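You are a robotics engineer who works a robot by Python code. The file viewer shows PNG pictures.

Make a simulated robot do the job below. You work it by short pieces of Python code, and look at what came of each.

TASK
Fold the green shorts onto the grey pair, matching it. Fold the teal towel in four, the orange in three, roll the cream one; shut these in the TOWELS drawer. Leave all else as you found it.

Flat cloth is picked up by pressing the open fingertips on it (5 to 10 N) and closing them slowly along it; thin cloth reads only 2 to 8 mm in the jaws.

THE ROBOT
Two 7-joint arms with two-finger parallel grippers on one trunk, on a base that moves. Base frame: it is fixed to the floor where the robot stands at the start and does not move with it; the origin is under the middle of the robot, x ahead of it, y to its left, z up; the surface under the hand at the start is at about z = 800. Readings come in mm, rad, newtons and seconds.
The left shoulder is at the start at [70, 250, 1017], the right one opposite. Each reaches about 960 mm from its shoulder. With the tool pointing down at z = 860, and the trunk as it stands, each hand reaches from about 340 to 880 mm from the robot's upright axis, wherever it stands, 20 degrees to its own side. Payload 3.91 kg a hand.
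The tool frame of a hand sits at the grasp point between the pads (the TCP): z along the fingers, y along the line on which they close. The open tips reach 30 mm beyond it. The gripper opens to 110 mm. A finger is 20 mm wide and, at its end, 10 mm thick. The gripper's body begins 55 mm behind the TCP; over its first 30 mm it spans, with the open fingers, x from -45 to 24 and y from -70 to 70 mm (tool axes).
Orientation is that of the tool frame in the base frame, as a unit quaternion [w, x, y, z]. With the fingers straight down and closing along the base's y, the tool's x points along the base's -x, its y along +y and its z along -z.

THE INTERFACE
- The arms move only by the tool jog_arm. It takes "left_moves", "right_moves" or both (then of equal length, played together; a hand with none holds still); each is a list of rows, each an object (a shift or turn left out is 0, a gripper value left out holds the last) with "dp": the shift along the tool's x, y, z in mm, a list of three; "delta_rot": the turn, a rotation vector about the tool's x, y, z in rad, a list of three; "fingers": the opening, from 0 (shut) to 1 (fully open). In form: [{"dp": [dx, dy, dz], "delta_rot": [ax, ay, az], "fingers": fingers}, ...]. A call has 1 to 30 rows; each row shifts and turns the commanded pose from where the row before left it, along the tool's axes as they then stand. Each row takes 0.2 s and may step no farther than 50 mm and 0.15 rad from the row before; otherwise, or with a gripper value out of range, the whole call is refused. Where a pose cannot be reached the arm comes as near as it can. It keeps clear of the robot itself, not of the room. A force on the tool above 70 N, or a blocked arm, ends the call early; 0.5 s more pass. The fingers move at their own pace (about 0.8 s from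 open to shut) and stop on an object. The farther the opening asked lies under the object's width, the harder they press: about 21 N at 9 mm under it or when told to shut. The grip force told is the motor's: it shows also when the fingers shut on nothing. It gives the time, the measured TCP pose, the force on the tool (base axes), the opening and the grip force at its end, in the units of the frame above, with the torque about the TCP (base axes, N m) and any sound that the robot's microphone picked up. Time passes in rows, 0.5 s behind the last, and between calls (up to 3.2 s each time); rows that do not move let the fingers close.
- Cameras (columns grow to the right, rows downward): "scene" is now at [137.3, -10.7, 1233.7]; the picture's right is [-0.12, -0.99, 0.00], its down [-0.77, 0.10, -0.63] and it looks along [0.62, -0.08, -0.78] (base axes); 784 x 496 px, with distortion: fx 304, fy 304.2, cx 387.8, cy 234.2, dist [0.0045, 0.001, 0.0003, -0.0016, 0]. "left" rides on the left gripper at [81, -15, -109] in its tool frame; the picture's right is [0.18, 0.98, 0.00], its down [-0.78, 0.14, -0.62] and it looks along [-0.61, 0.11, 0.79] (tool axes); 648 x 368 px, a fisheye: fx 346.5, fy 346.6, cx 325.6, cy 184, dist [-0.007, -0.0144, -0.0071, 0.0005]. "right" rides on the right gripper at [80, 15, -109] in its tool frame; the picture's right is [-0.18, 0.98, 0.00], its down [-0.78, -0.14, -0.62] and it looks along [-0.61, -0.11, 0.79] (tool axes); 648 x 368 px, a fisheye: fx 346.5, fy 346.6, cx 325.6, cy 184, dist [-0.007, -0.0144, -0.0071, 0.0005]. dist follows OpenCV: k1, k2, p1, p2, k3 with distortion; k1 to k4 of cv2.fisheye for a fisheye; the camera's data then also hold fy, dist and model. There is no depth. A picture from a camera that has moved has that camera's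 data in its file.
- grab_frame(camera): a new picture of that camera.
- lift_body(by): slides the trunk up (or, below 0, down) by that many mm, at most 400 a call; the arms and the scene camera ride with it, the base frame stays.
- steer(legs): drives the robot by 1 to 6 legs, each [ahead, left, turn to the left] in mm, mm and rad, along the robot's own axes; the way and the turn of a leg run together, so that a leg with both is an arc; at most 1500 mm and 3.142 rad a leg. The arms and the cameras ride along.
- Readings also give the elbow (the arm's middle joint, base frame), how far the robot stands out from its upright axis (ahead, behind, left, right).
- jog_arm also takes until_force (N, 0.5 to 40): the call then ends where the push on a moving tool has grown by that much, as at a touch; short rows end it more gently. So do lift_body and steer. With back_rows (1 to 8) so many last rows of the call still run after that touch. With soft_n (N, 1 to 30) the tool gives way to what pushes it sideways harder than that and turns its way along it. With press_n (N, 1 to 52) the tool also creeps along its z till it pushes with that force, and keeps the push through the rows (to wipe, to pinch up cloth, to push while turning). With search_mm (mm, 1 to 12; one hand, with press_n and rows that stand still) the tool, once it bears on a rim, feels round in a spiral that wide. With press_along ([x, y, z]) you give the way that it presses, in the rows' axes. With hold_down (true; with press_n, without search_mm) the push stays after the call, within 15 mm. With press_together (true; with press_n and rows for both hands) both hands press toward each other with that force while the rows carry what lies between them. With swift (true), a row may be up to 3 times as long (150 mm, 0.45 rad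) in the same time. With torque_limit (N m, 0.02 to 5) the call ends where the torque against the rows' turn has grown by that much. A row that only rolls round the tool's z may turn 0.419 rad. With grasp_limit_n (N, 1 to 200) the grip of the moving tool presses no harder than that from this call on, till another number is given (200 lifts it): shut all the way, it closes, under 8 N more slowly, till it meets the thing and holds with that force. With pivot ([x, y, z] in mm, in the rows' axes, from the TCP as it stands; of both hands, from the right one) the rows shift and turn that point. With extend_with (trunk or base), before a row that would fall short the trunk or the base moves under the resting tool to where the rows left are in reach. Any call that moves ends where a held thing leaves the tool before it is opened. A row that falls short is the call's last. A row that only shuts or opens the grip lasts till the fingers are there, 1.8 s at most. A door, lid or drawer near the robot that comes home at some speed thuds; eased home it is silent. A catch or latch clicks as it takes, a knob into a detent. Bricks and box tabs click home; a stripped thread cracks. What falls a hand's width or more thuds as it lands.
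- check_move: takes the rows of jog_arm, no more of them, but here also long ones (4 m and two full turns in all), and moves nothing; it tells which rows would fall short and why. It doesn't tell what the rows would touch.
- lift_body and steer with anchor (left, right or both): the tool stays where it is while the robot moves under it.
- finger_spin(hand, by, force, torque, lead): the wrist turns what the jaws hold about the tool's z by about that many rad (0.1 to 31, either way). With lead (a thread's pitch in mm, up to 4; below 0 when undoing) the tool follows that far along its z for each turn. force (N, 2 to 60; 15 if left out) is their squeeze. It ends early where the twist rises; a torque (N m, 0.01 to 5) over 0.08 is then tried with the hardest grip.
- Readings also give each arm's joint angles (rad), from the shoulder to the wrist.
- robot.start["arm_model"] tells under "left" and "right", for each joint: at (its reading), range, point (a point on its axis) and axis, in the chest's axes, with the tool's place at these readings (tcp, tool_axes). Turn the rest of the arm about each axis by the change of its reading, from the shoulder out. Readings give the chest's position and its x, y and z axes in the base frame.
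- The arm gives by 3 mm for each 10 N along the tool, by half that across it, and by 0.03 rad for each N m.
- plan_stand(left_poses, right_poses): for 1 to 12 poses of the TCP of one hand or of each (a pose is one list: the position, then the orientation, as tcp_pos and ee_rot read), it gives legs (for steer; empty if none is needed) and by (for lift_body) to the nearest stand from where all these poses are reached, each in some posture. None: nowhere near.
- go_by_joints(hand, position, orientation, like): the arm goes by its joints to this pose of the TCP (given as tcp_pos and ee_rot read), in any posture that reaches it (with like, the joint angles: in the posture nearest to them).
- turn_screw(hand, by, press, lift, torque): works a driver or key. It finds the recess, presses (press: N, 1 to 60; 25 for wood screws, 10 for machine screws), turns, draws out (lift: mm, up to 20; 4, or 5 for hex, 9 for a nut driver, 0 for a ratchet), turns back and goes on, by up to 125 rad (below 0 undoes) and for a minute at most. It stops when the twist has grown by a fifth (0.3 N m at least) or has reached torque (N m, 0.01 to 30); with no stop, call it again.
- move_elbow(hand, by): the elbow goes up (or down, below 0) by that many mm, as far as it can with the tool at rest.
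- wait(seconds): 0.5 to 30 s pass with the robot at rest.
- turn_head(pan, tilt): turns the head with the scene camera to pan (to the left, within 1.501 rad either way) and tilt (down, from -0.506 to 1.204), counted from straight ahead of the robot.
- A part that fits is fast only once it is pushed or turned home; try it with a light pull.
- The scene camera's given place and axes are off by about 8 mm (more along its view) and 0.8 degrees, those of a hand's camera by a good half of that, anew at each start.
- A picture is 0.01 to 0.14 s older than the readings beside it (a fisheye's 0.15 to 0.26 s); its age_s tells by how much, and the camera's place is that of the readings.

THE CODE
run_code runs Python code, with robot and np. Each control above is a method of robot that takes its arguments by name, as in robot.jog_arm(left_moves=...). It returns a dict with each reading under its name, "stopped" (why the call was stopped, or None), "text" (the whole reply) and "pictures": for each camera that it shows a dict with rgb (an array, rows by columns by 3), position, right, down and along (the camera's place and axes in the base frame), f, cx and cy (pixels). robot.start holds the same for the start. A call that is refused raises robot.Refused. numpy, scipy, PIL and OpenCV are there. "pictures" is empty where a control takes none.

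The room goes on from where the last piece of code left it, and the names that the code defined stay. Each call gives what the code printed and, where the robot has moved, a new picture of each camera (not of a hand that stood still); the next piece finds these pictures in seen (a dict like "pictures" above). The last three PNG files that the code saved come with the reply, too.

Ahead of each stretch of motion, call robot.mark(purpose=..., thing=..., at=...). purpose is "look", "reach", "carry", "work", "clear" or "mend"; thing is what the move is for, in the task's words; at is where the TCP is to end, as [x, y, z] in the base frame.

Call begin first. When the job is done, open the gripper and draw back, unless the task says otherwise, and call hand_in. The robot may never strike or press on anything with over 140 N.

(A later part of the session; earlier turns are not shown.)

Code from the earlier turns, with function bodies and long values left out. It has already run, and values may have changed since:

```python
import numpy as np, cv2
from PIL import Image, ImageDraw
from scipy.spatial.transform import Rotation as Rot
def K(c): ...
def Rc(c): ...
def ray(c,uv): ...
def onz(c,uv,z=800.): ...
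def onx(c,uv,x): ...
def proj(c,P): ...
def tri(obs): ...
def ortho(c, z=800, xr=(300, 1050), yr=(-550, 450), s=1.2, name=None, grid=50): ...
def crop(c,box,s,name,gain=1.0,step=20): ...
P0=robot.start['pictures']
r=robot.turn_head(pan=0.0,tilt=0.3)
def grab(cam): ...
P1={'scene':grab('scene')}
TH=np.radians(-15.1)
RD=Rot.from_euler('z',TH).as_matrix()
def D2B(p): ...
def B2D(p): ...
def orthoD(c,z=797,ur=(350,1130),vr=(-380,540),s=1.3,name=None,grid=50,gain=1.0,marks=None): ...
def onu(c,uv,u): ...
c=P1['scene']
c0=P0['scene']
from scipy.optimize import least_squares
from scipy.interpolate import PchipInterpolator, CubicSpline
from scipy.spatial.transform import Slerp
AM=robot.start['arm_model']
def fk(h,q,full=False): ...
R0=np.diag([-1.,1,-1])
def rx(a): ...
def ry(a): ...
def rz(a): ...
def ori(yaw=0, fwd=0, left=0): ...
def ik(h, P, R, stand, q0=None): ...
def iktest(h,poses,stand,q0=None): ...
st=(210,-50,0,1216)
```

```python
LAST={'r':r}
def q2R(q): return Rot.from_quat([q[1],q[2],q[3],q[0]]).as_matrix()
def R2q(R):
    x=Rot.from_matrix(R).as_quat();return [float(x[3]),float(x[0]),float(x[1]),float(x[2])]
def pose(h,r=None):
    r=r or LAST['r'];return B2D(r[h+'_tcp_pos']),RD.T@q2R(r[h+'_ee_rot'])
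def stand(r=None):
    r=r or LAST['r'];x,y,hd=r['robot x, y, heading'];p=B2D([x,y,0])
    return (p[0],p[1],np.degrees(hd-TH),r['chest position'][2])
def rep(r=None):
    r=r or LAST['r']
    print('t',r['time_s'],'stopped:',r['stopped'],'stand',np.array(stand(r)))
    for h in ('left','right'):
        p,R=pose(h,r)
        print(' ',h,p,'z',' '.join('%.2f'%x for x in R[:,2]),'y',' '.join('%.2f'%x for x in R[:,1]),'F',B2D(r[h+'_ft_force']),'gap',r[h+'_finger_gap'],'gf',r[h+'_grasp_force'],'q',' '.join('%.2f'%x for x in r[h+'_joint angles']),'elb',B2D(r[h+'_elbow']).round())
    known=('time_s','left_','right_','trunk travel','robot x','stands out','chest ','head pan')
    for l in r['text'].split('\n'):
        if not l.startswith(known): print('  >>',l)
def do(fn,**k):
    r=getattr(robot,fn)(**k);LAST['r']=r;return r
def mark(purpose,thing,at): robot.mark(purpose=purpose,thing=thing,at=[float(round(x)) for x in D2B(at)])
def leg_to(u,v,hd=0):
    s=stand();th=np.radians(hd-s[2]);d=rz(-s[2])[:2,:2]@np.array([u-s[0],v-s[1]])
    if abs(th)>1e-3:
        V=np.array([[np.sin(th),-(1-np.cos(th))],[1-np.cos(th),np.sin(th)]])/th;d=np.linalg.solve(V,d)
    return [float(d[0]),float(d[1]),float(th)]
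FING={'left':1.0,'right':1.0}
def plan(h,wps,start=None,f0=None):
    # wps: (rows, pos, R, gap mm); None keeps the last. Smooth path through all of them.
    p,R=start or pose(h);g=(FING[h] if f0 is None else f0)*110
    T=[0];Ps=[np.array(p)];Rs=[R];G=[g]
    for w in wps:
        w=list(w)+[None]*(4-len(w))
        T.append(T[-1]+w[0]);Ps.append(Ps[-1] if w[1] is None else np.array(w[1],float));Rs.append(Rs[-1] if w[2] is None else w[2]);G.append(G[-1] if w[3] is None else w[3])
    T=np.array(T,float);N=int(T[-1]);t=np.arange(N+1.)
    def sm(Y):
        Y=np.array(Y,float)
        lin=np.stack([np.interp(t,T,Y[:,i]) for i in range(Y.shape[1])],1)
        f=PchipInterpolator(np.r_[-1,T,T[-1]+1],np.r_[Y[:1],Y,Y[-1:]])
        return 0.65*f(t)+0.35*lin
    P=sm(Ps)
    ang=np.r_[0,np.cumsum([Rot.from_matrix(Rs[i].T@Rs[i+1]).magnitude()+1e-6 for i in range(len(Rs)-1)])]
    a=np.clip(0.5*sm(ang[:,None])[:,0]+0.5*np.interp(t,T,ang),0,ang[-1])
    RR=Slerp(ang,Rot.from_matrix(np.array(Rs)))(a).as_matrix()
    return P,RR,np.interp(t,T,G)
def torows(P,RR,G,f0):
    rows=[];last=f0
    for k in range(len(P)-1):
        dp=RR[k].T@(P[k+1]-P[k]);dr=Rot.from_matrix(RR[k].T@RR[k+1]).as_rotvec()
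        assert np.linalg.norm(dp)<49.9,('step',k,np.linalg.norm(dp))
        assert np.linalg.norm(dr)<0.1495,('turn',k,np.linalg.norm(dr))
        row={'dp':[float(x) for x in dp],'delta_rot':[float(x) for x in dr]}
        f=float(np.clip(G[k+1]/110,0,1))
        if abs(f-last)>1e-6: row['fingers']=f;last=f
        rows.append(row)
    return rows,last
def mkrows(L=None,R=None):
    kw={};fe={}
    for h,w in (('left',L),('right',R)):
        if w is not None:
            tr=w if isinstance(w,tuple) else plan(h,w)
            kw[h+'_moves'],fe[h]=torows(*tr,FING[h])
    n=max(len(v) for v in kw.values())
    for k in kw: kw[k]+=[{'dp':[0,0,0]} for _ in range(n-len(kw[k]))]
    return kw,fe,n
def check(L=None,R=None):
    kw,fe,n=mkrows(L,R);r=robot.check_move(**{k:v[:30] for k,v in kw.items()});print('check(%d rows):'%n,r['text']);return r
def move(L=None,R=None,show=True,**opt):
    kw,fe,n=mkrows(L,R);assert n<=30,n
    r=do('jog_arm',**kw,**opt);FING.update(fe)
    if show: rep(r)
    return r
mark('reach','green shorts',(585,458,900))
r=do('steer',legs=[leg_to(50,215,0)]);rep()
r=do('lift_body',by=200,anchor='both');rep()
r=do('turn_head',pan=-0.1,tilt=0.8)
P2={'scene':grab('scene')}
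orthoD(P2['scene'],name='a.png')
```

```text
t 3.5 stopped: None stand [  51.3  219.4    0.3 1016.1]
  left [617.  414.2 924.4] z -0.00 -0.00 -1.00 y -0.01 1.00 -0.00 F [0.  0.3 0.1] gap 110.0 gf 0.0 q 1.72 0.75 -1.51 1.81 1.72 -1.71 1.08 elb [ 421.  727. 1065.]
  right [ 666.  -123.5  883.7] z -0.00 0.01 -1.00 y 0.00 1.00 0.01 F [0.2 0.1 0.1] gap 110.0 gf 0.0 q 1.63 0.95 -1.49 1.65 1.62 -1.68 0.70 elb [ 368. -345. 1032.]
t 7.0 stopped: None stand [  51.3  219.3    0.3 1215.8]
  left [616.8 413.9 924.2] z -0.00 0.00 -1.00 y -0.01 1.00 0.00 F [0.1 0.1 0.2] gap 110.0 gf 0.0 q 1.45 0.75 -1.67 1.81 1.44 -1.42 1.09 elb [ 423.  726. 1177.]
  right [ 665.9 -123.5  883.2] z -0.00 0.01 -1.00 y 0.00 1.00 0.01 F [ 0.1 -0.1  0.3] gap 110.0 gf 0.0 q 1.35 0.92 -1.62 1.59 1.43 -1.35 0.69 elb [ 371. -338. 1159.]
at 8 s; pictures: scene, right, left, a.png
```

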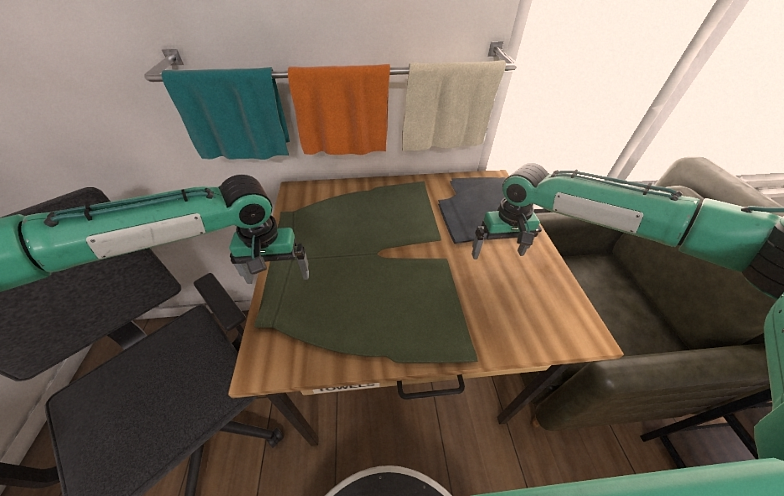

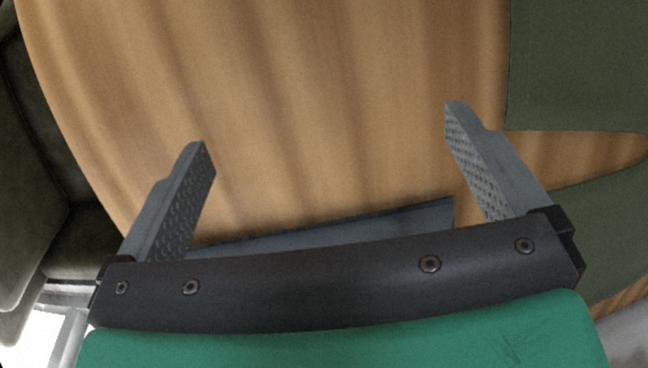

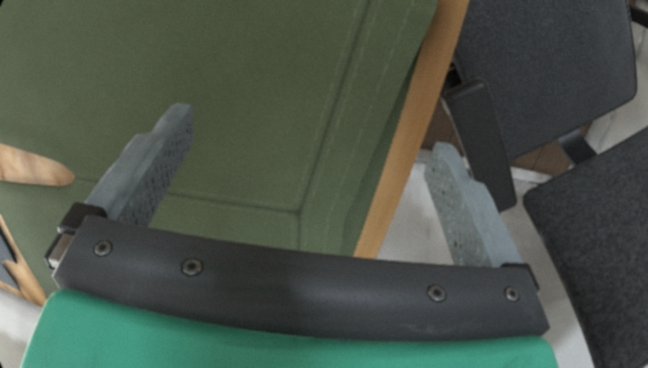

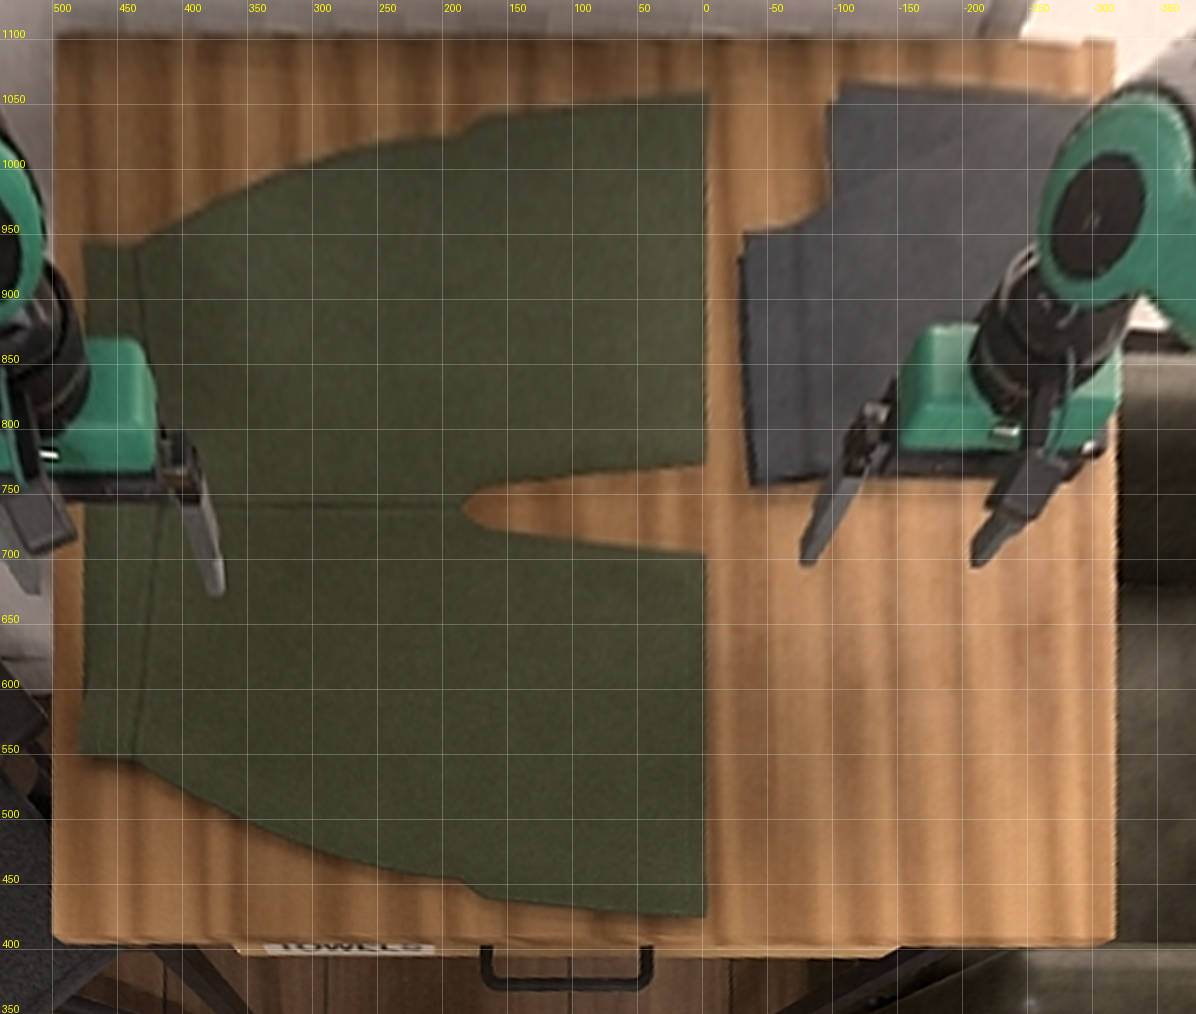

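```python
L=[(13,(585,456,880),ori(-90),50)]
R=[(13,(464,24,880),ori(90),50)]
check(L,R)
mark('reach','green shorts',(464,24,880))
move(L,R)
P3={k:grab(k) for k in ('scene','left','right')}
orthoD(P3['scene'],name='a.png',gain=1.4)
orthoD(P3['left'],z=800,ur=(480,700),vr=(280,540),s=3,name='b.png',grid=20)
orthoD(P3['right'],z=800,ur=(360,580),vr=(-60,200),s=3,name='c.png',grid=20)
```

```text
check(13 rows): every row is in reach
t 12.0 stopped: None stand [  51.3  219.3    0.3 1216.1]
  left [583.9 456.9 880.4] z -0.00 -0.00 -1.00 y 1.00 0.00 -0.00 F [0.  0.  0.1] gap 50.1 gf 0.0 q 1.44 0.86 -1.79 1.89 1.38 -1.30 -0.50 elb [ 392.  758. 1176.]
  right [462.9  24.4 880.8] z 0.00 0.00 -1.00 y -1.00 0.00 -0.00 F [ 0.3 -0.   0.2] gap 50.1 gf 0.0 q 1.35 0.89 -1.77 2.24 1.22 -1.37 -0.17 elb [ 381. -329. 1153.]
  >> left joints allow a turn about the tool's z of: [2.443, -3.491]
  >> right joints allow a turn about the tool's z of: [3.316, -2.967]
at 12 s; pictures: scene, right, left, a.png, b.png, c.png
```

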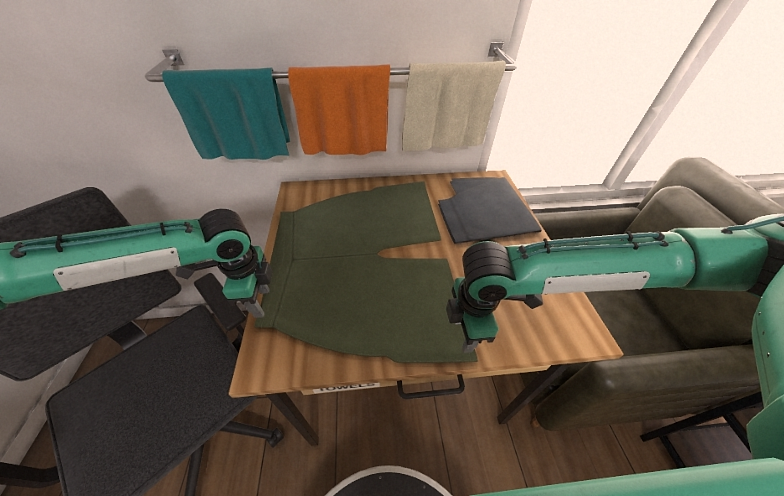

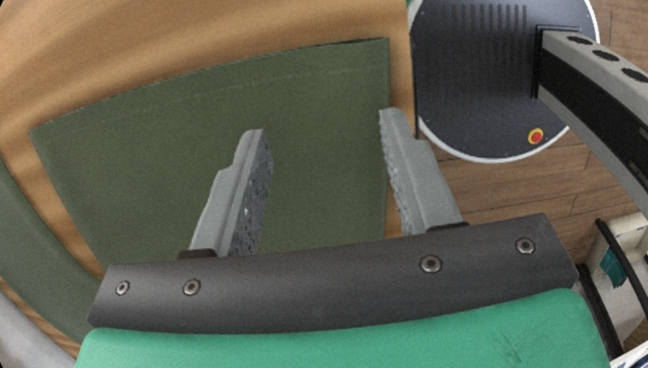

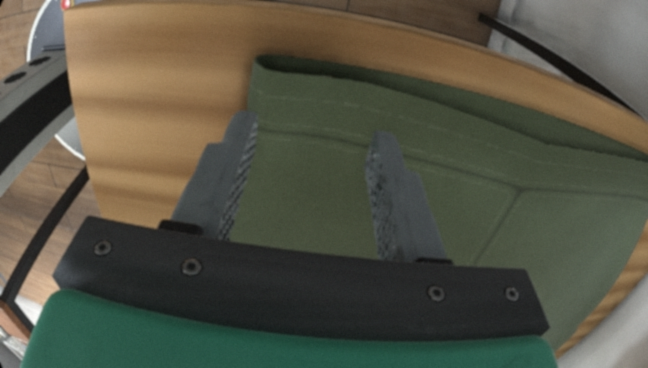

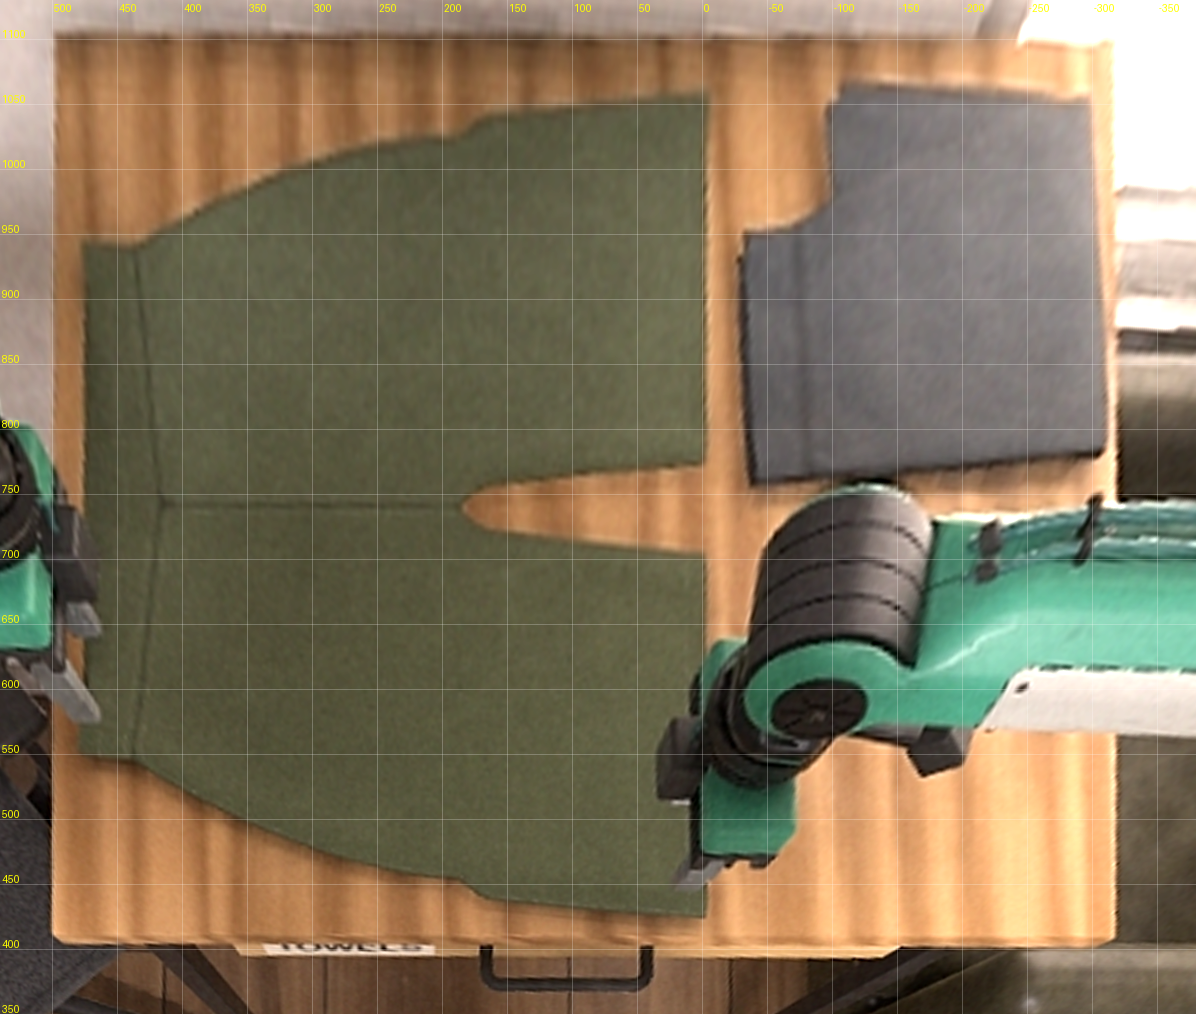

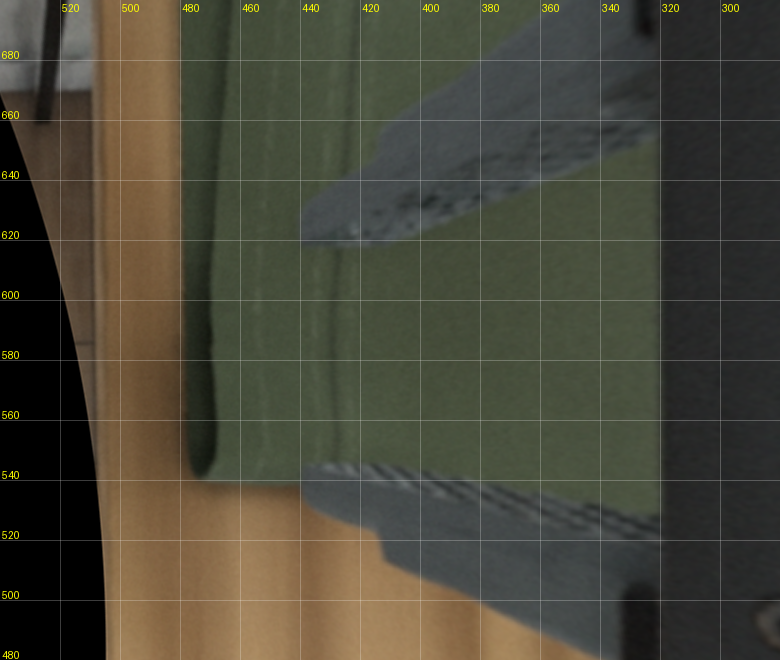

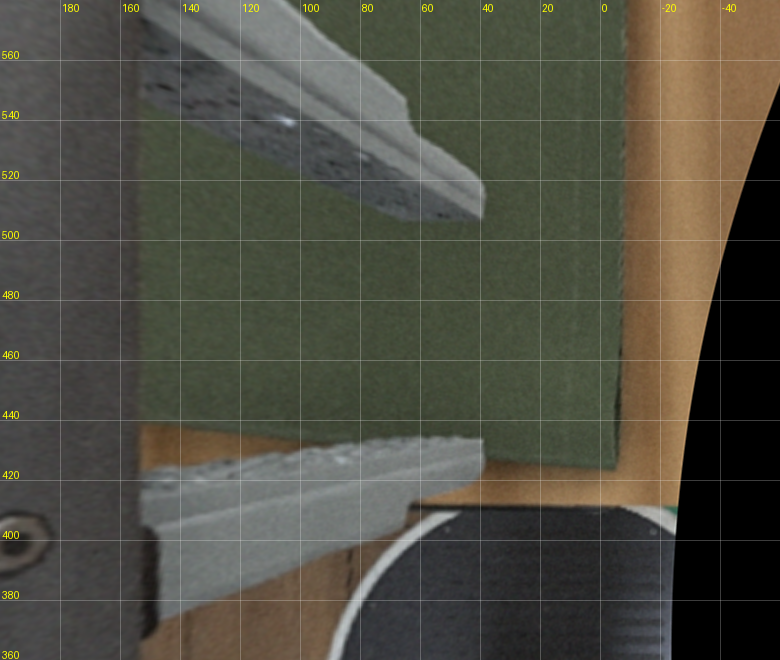

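```python
mark('reach','green shorts',(462,20,830))
move([(4,(577,452,842),ori(-90))],[(4,(462,20,842),ori(90))],show=False)
Z={'dp':[0,0,0]}
r=do('jog_arm',left_moves=[Z]*6,right_moves=[Z]*6,press_n=7);rep()
```

```text
t 14.7 stopped: None stand [  51.3  219.3    0.3 1216.6]
  left [577.6 451.9 833.8] z 0.01 -0.00 -1.00 y 1.00 -0.01 0.01 F [-0.7  0.1  6.2] gap 50.1 gf 0.0 q 1.36 0.83 -1.81 1.86 1.30 -1.23 -0.48 elb [ 396.  751. 1152.]
  right [461.7  20.1 831.2] z 0.00 0.00 -1.00 y -1.00 0.00 -0.00 F [ 0.5 -1.   7.3] gap 50.1 gf 0.1 q 1.26 0.87 -1.81 2.18 1.11 -1.30 -0.18 elb [ 378. -325. 1129.]
  >> left joints allow a turn about the tool's z of: [2.443, -3.491]
  >> right joints allow a turn about the tool's z of: [3.316, -2.967]
at 15 s; pictures: scene, right, left
```

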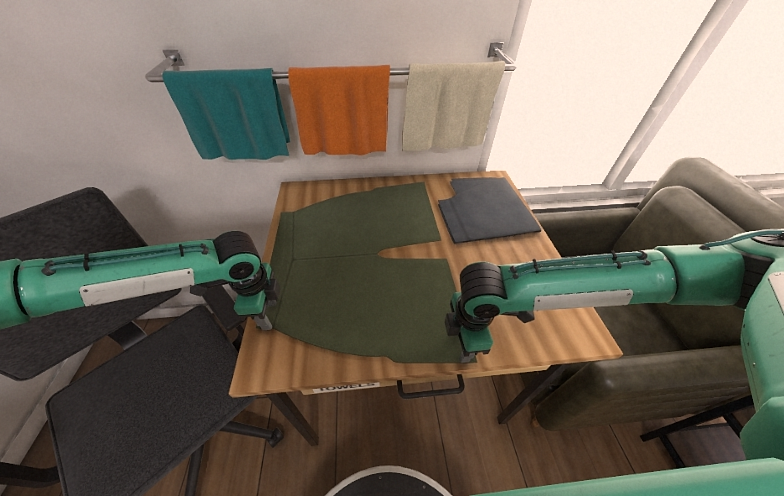

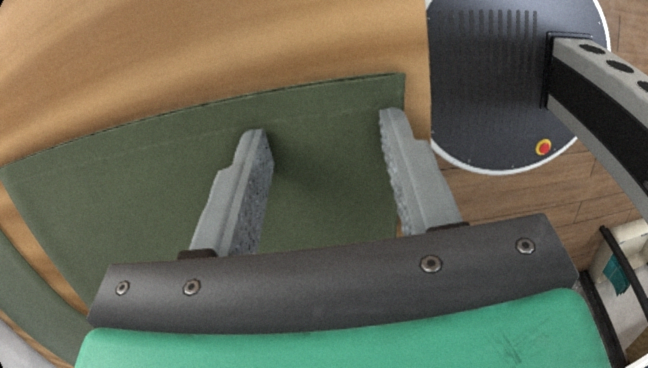

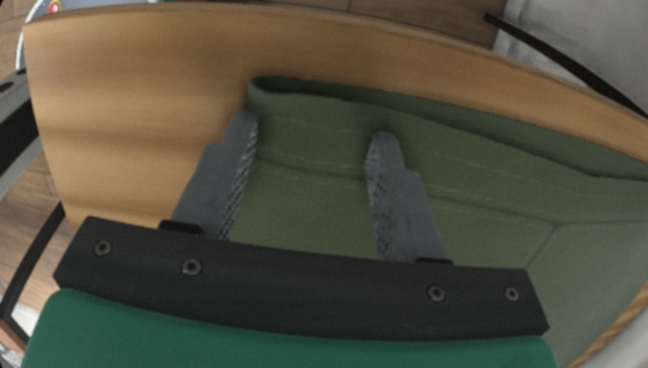

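```python
def pinch(hands,g0,press=7,step=5,extra=2):
    rows=[{'dp':[0,0,0],'fingers':float(max(g,0)/110)} for g in np.arange(g0-step,-step+.01,-step)]
    rows[-1]['fingers']=0.0
    rows+=[{'dp':[0,0,0]}]*extra
    r=do('jog_arm',**{h+'_moves':rows for h in hands},press_n=press)
    for h in hands: FING[h]=0.0
    rep();return r
pinch(('left','right'),50)
```

```text
t 19.5 stopped: None stand [  51.3  219.3    0.3 1216.5]
  left [577.  450.9 834.1] z 0.01 -0.00 -1.00 y 1.00 -0.00 0.01 F [ 0.4 -1.   6. ] gap 5.9 gf 21.1 q 1.36 0.83 -1.81 1.86 1.29 -1.23 -0.48 elb [ 395.  751. 1152.]
  right [463.2  20.7 831.4] z 0.00 0.00 -1.00 y -1.00 0.00 -0.00 F [ 1.5  0.6 10.2] gap 11.2 gf 20.6 q 1.26 0.87 -1.81 2.17 1.11 -1.30 -0.18 elb [ 378. -325. 1128.]
  >> left joints allow a turn about the tool's z of: [2.443, -3.491]
  >> right joints allow a turn about the tool's z of: [3.316, -2.967]
at 20 s; pictures: scene, right, left
```

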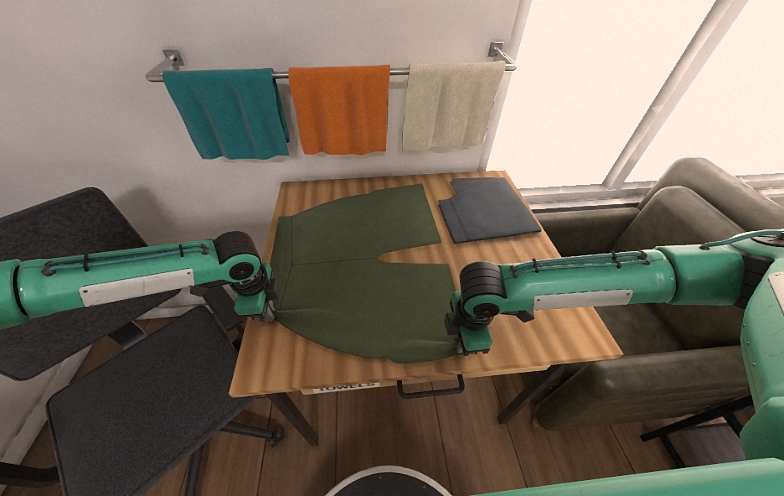

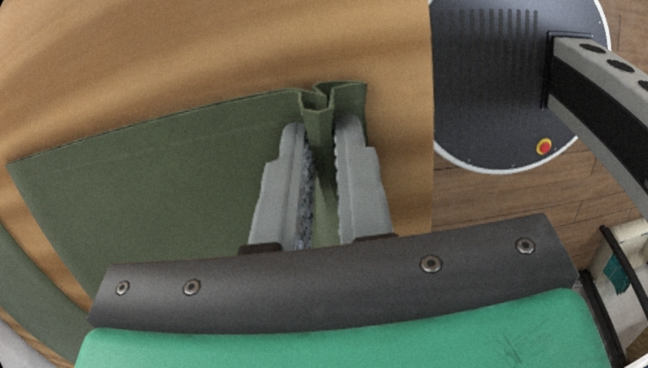

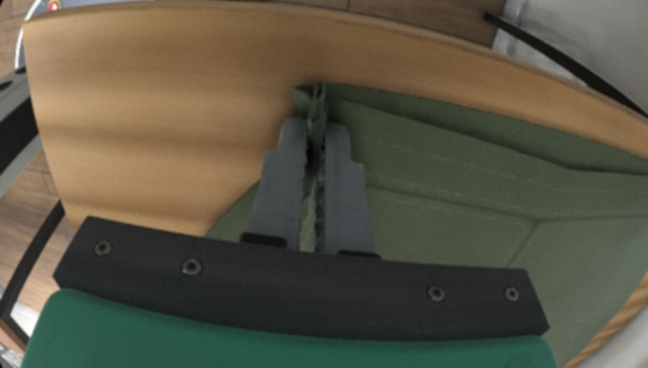

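```python
L=[(3,(572,451,858)),(7,(472,451,885))]
R=[(3,(458,21,858)),(7,(358,21,885))]
check(L,R)
mark('work','green shorts',(358,21,885))
move(L,R)
P4={k:grab(k) for k in ('scene','left','right')}
orthoD(P4['scene'],name='a.png',gain=1.4,ur=(300,1130))
```

```text
check(10 rows): every row is in reach
t 22.0 stopped: None stand [  51.3  219.3    0.3 1216.7]
  left [472.  451.7 882.3] z 0.01 0.00 -1.00 y 1.00 -0.01 0.01 F [ 0.2 -1.1 -0.7] gap 5.6 gf 21.1 q 1.39 0.98 -1.82 2.23 1.23 -1.32 -0.27 elb [ 353.  790. 1170.]
  right [357.1  20.2 882. ] z -0.01 -0.00 -1.00 y -1.00 -0.00 0.01 F [1.  1.1 0.1] gap 10.6 gf 20.0 q 1.26 0.95 -1.83 2.51 1.05 -1.43 0.05 elb [ 356. -344. 1136.]
  >> left joints allow a turn about the tool's z of: [2.793, -3.316]
  >> right joints allow a turn about the tool's z of: [3.142, -3.316]
at 22 s; pictures: scene, right, left, a.png
```

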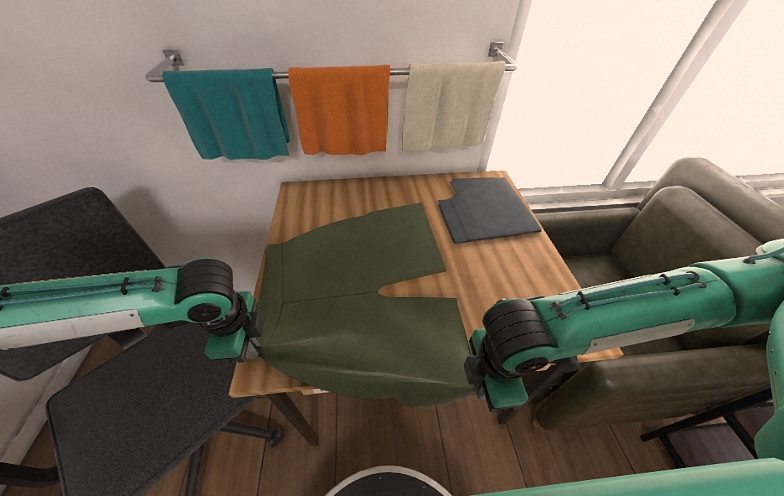

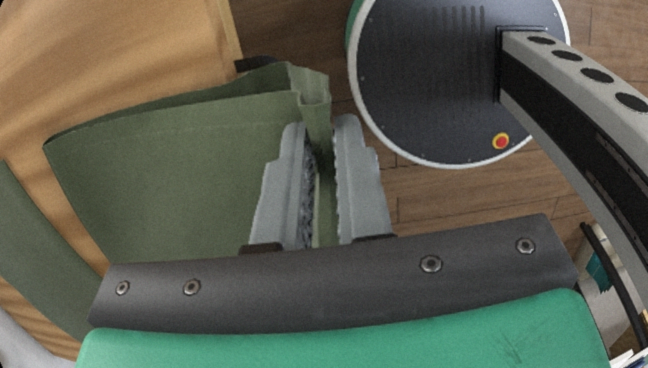

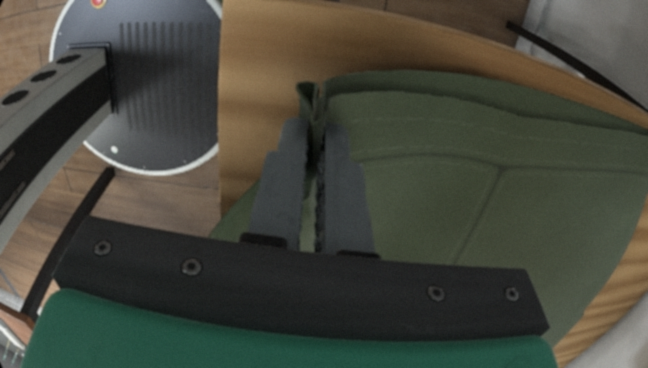

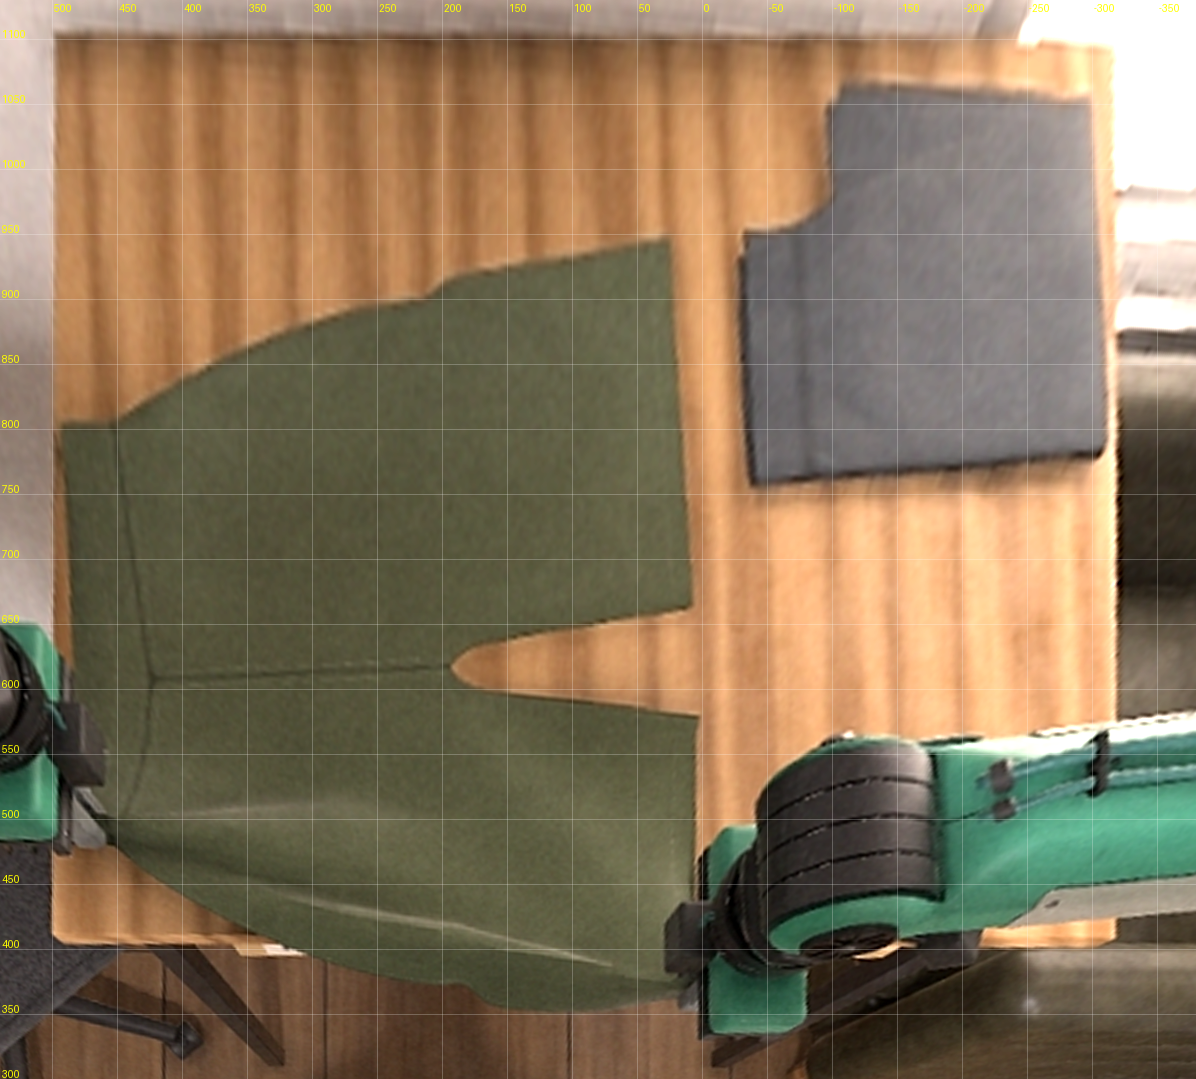

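```python
def tip(p,R): return np.array(p,float)-30*R[:,2]   # TCP for fingertips at p
mark('work','green shorts',(884,41,850))
L=[(9,(527,456,938),ori(-90))]
R=[(9,(492,26,1036),ori(90))]
check(L,R)
move(L,R)
r=do('steer',legs=[leg_to(191,219,0.3)]);rep()
RL=ori(-87,-30);RR_=ori(93,-15)
L=[(6,(712,462,900),ori(-88,-15)),(7,tip((743,466,826),RL),RL)]
R=[(6,(775,35,962),ori(92,-6)),(7,tip((880,41,826),RR_),RR_)]
c=check(L,R)
if 'every row' in c['text']: move(L,R)
P5={k:grab(k) for k in ('scene','left','right')}
orthoD(P5['scene'],z=803,name='a.png',gain=1.4,ur=(400,1130))
```

```text
check(9 rows): every row is in reach
t 24.6 stopped: None stand [  51.3  219.3    0.3 1215.4]
  left [527.6 456.3 938.2] z -0.00 -0.00 -1.00 y 1.00 0.00 -0.00 F [-0.2 -1.1 -0.4] gap 5.6 gf 21.3 q 1.49 0.96 -1.73 2.11 1.42 -1.41 -0.40 elb [ 364.  785. 1194.]
  right [ 491.8   26.1 1036.6] z 0.00 0.00 -1.00 y -1.00 -0.00 -0.00 F [-0.1  0.6 -0.6] gap 10.6 gf 19.4 q 1.59 0.90 -1.56 2.24 1.59 -1.58 -0.22 elb [ 386. -331. 1222.]
  >> left joints allow a turn about the tool's z of: [2.618, -3.316]
  >> right joints allow a turn about the tool's z of: [3.142, -2.618]
t 26.3 stopped: None stand [ 185.8  220.3    0.1 1215.4]
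  left [662.3 456.1 940. ] z 0.00 -0.00 -1.00 y 1.00 0.00 0.00 F [-0.1 -0.5 -0.3] gap 5.6 gf 21.0 q 1.50 0.96 -1.73 2.12 1.42 -1.41 -0.39 elb [ 501.  785. 1194.]
  right [ 626.    25.5 1038. ] z 0.01 0.00 -1.00 y -1.00 -0.00 -0.01 F [ 0.   0.6 -0.3] gap 10.6 gf 19.8 q 1.59 0.90 -1.56 2.25 1.59 -1.58 -0.22 elb [ 523. -331. 1223.]
check(13 rows): every row is in reach
t 29.9 stopped: None stand [ 185.8  220.3    0.1 1215.7]
  left [759.5 465.5 850.7] z -0.50 -0.00 -0.87 y 0.86 0.05 -0.50 F [ 0.3 -1.1 -0.4] gap 5.6 gf 21.6 q 1.35 0.64 -1.75 1.36 1.81 -1.63 -0.82 elb [ 581.  690. 1141.]
  right [890.1  40.4 852.8] z -0.26 0.00 -0.97 y -0.96 -0.05 0.26 F [-0.5  1.2 -0.2] gap 10.4 gf 19.3 q 1.34 0.35 -1.63 0.95 1.63 -1.55 -1.02 elb [ 630. -151. 1129.]
  >> left joints allow a turn about the tool's z of: [2.094, -3.84]
  >> right joints allow a turn about the tool's z of: [4.014, -1.92]
at 31 s; pictures: scene, right, left, a.png
```

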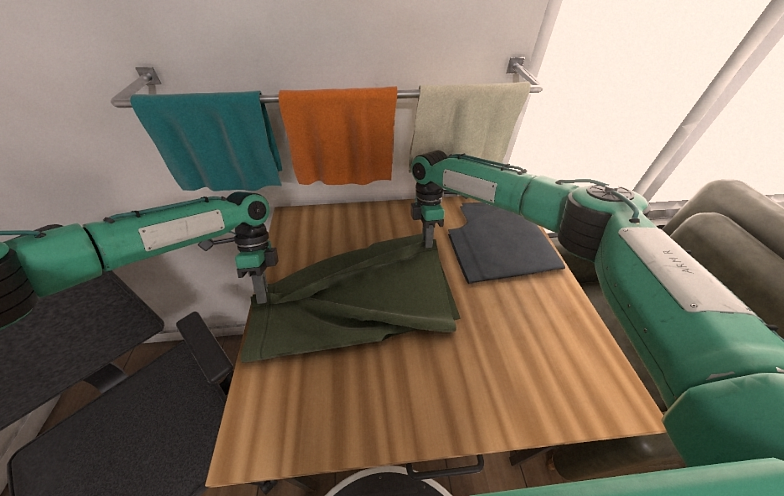

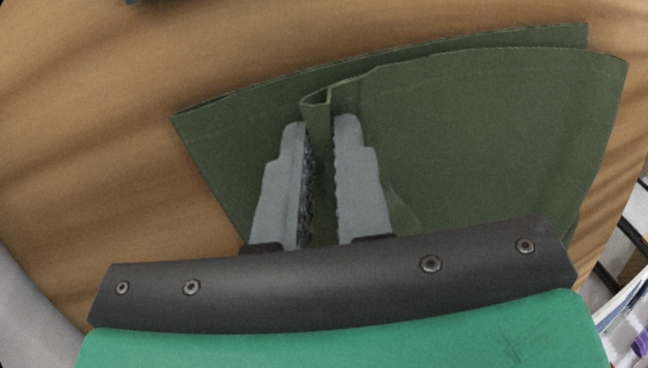

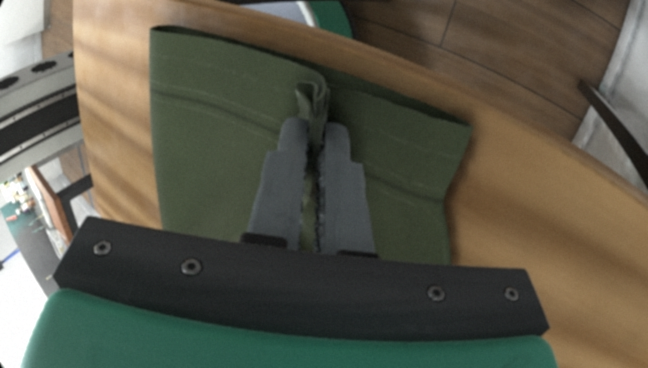

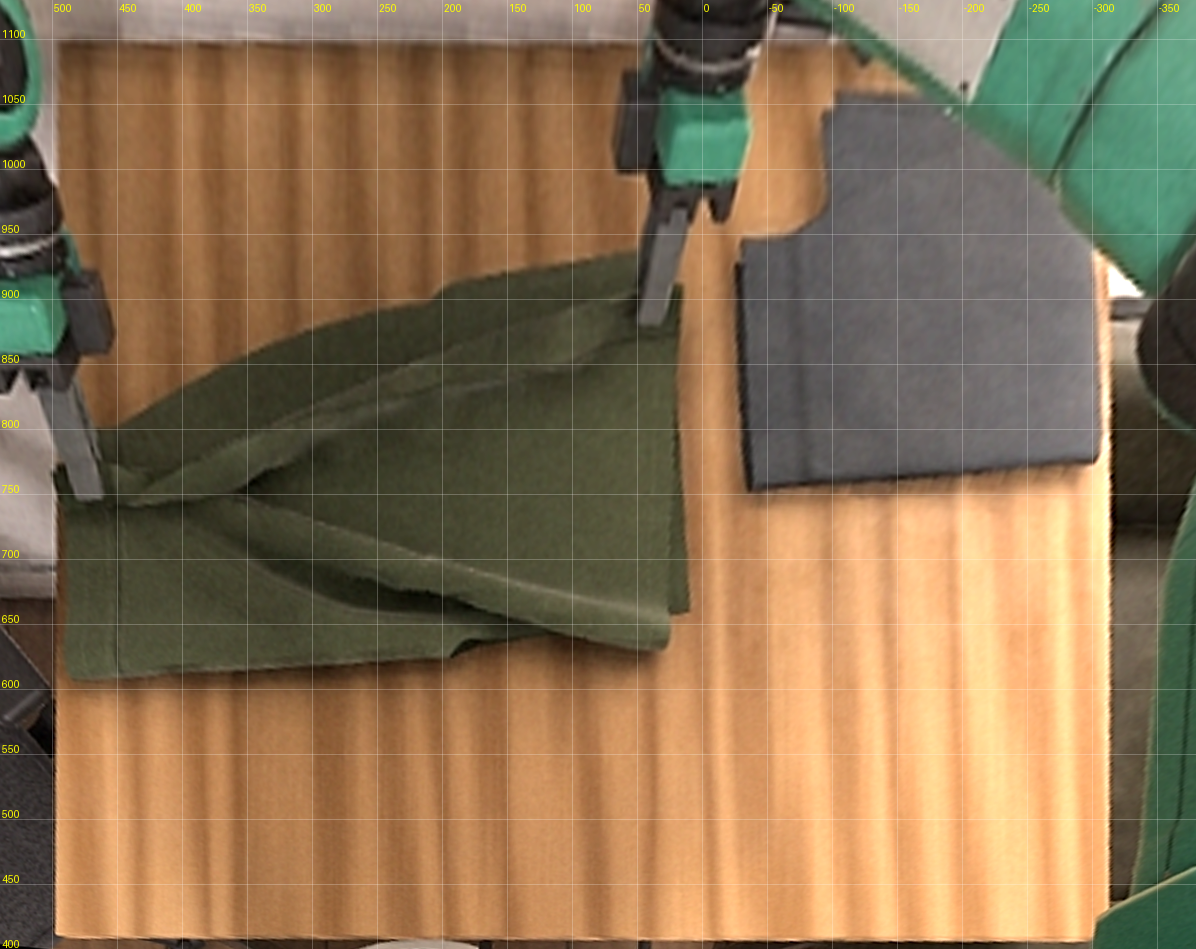

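```python
crop(P5['scene'],(230,215,480,380),5,'a.png',gain=2.0)
crop(P5['right'],(150,0,648,260),3,'b.png',gain=1.7)
crop(P5['left'],(130,0,500,270),3.5,'c.png',gain=2.0)
```

```text
at 31 s; pictures: a.png, b.png, c.png
```

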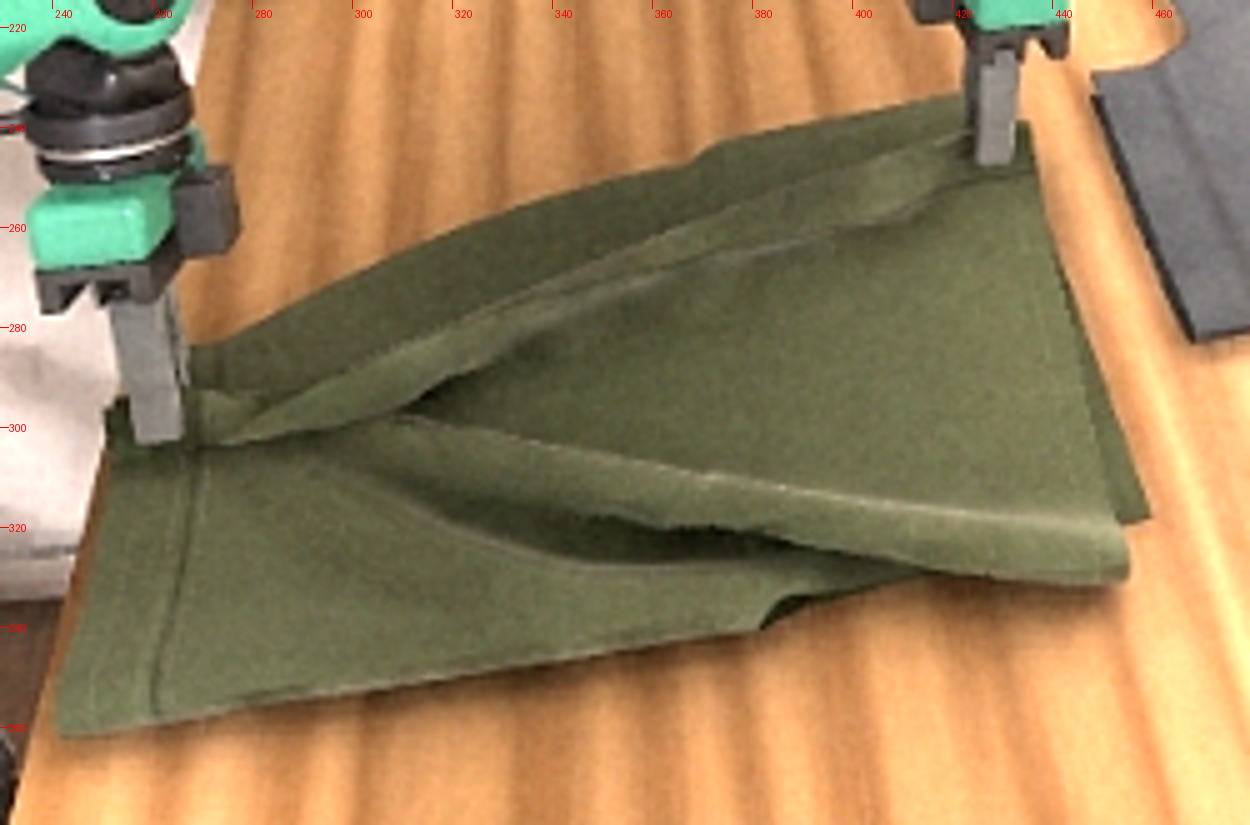

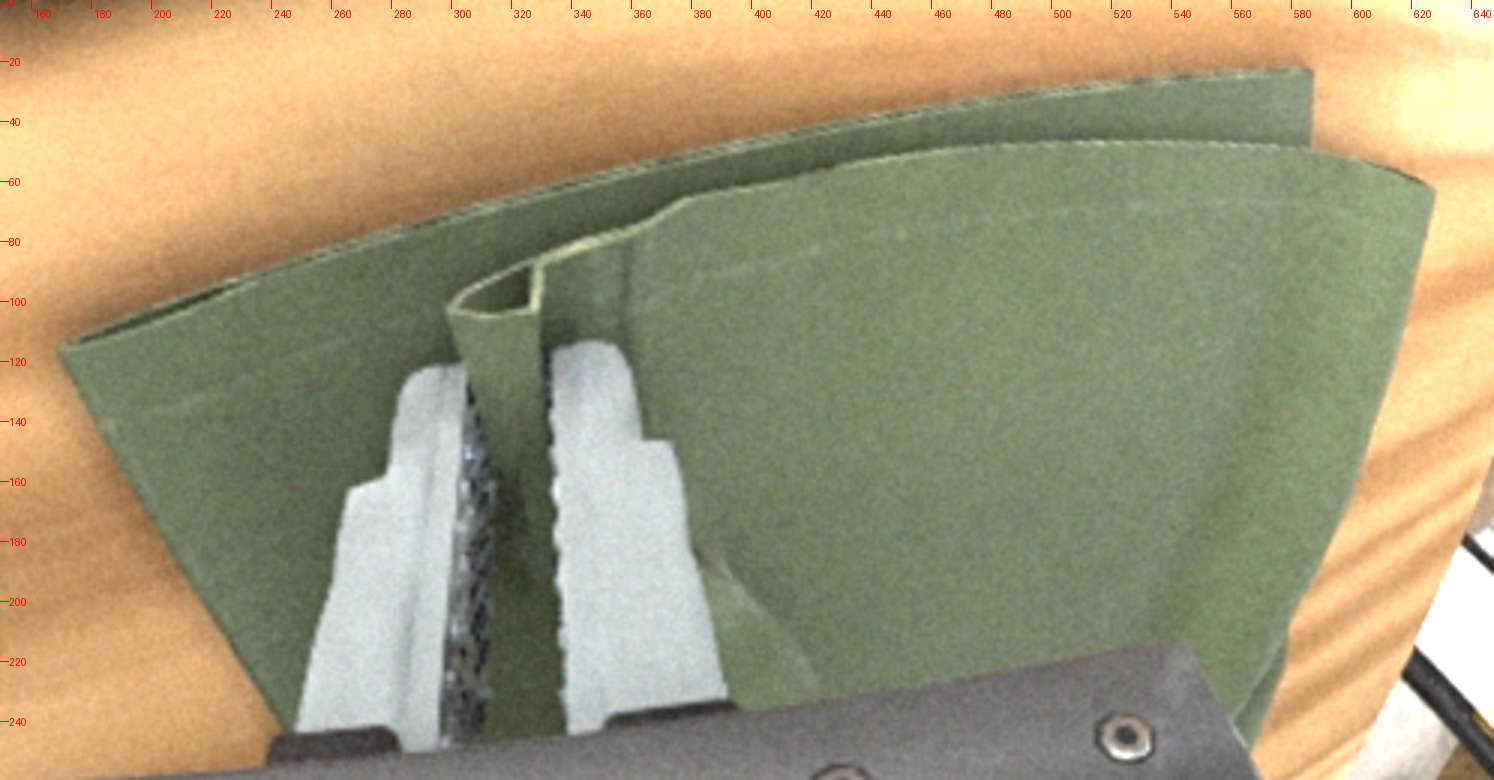

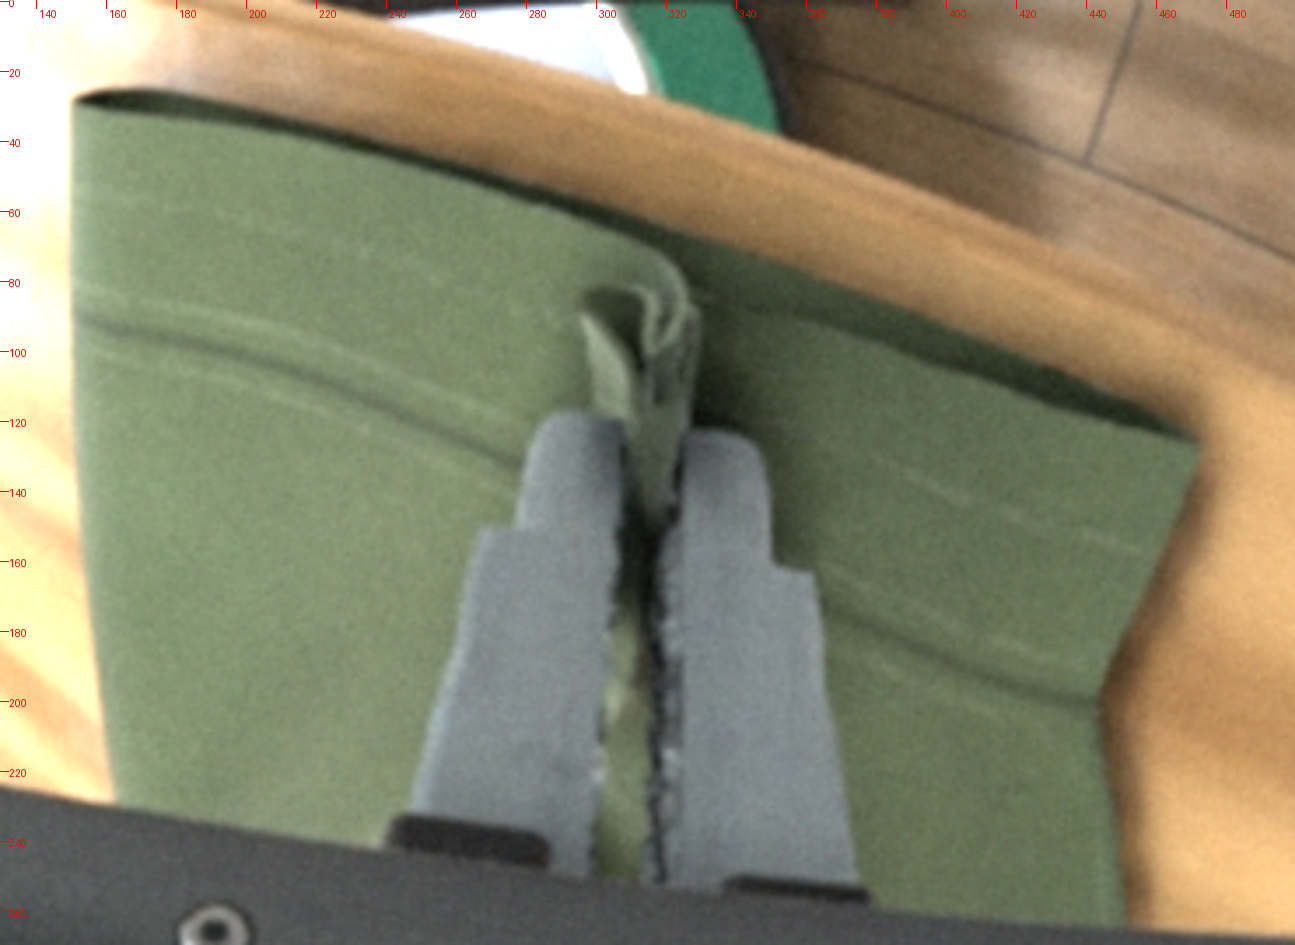

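```python
mark('clear','green shorts',(900,30,910))
RL=ori(-87,-20);RR_=ori(93,-4)
L=[(3,tip((748,465,819),RL),RL,28),(5,tip((800,467,817),ori(-87,-10)),ori(-87,-10),28),(5,(800,470,905),ori(-87,0),28)]
R=[(3,tip((888,39,818),RR_),RR_,30),(5,tip((940,41,815),ori(93,6)),ori(93,6),30),(5,(915,30,905),ori(93,5),30)]
c=check(L,R)
if 'every row' in c['text']: move(L,R)
P6={k:grab(k) for k in ('scene','left','right')}
orthoD(P6['scene'],z=805,name='a.png',gain=1.8,ur=(550,1100),vr=(-100,540),s=2)
```

```text
check(13 rows): every row is in reach
t 34.2 stopped: None stand [ 185.8  220.3    0.1 1215.8]
  left [800.7 470.1 904.2] z -0.00 0.00 -1.00 y 1.00 0.05 -0.00 F [-0.   0.1 -0.2] gap 27.7 gf 0.1 q 1.46 0.78 -1.72 1.65 1.47 -1.36 -0.63 elb [ 552.  736. 1179.]
  right [915.1  29.8 904.9] z 0.08 -0.00 -1.00 y -0.99 -0.06 -0.08 F [-0.1  0.2  0.2] gap 29.7 gf 0.0 q 1.42 0.50 -1.64 1.24 1.43 -1.34 -0.86 elb [ 615. -205. 1162.]
  >> left joints allow a turn about the tool's z of: [2.269, -3.665]
  >> right joints allow a turn about the tool's z of: [3.84, -2.094]
at 35 s; pictures: scene, right, left, a.png
```

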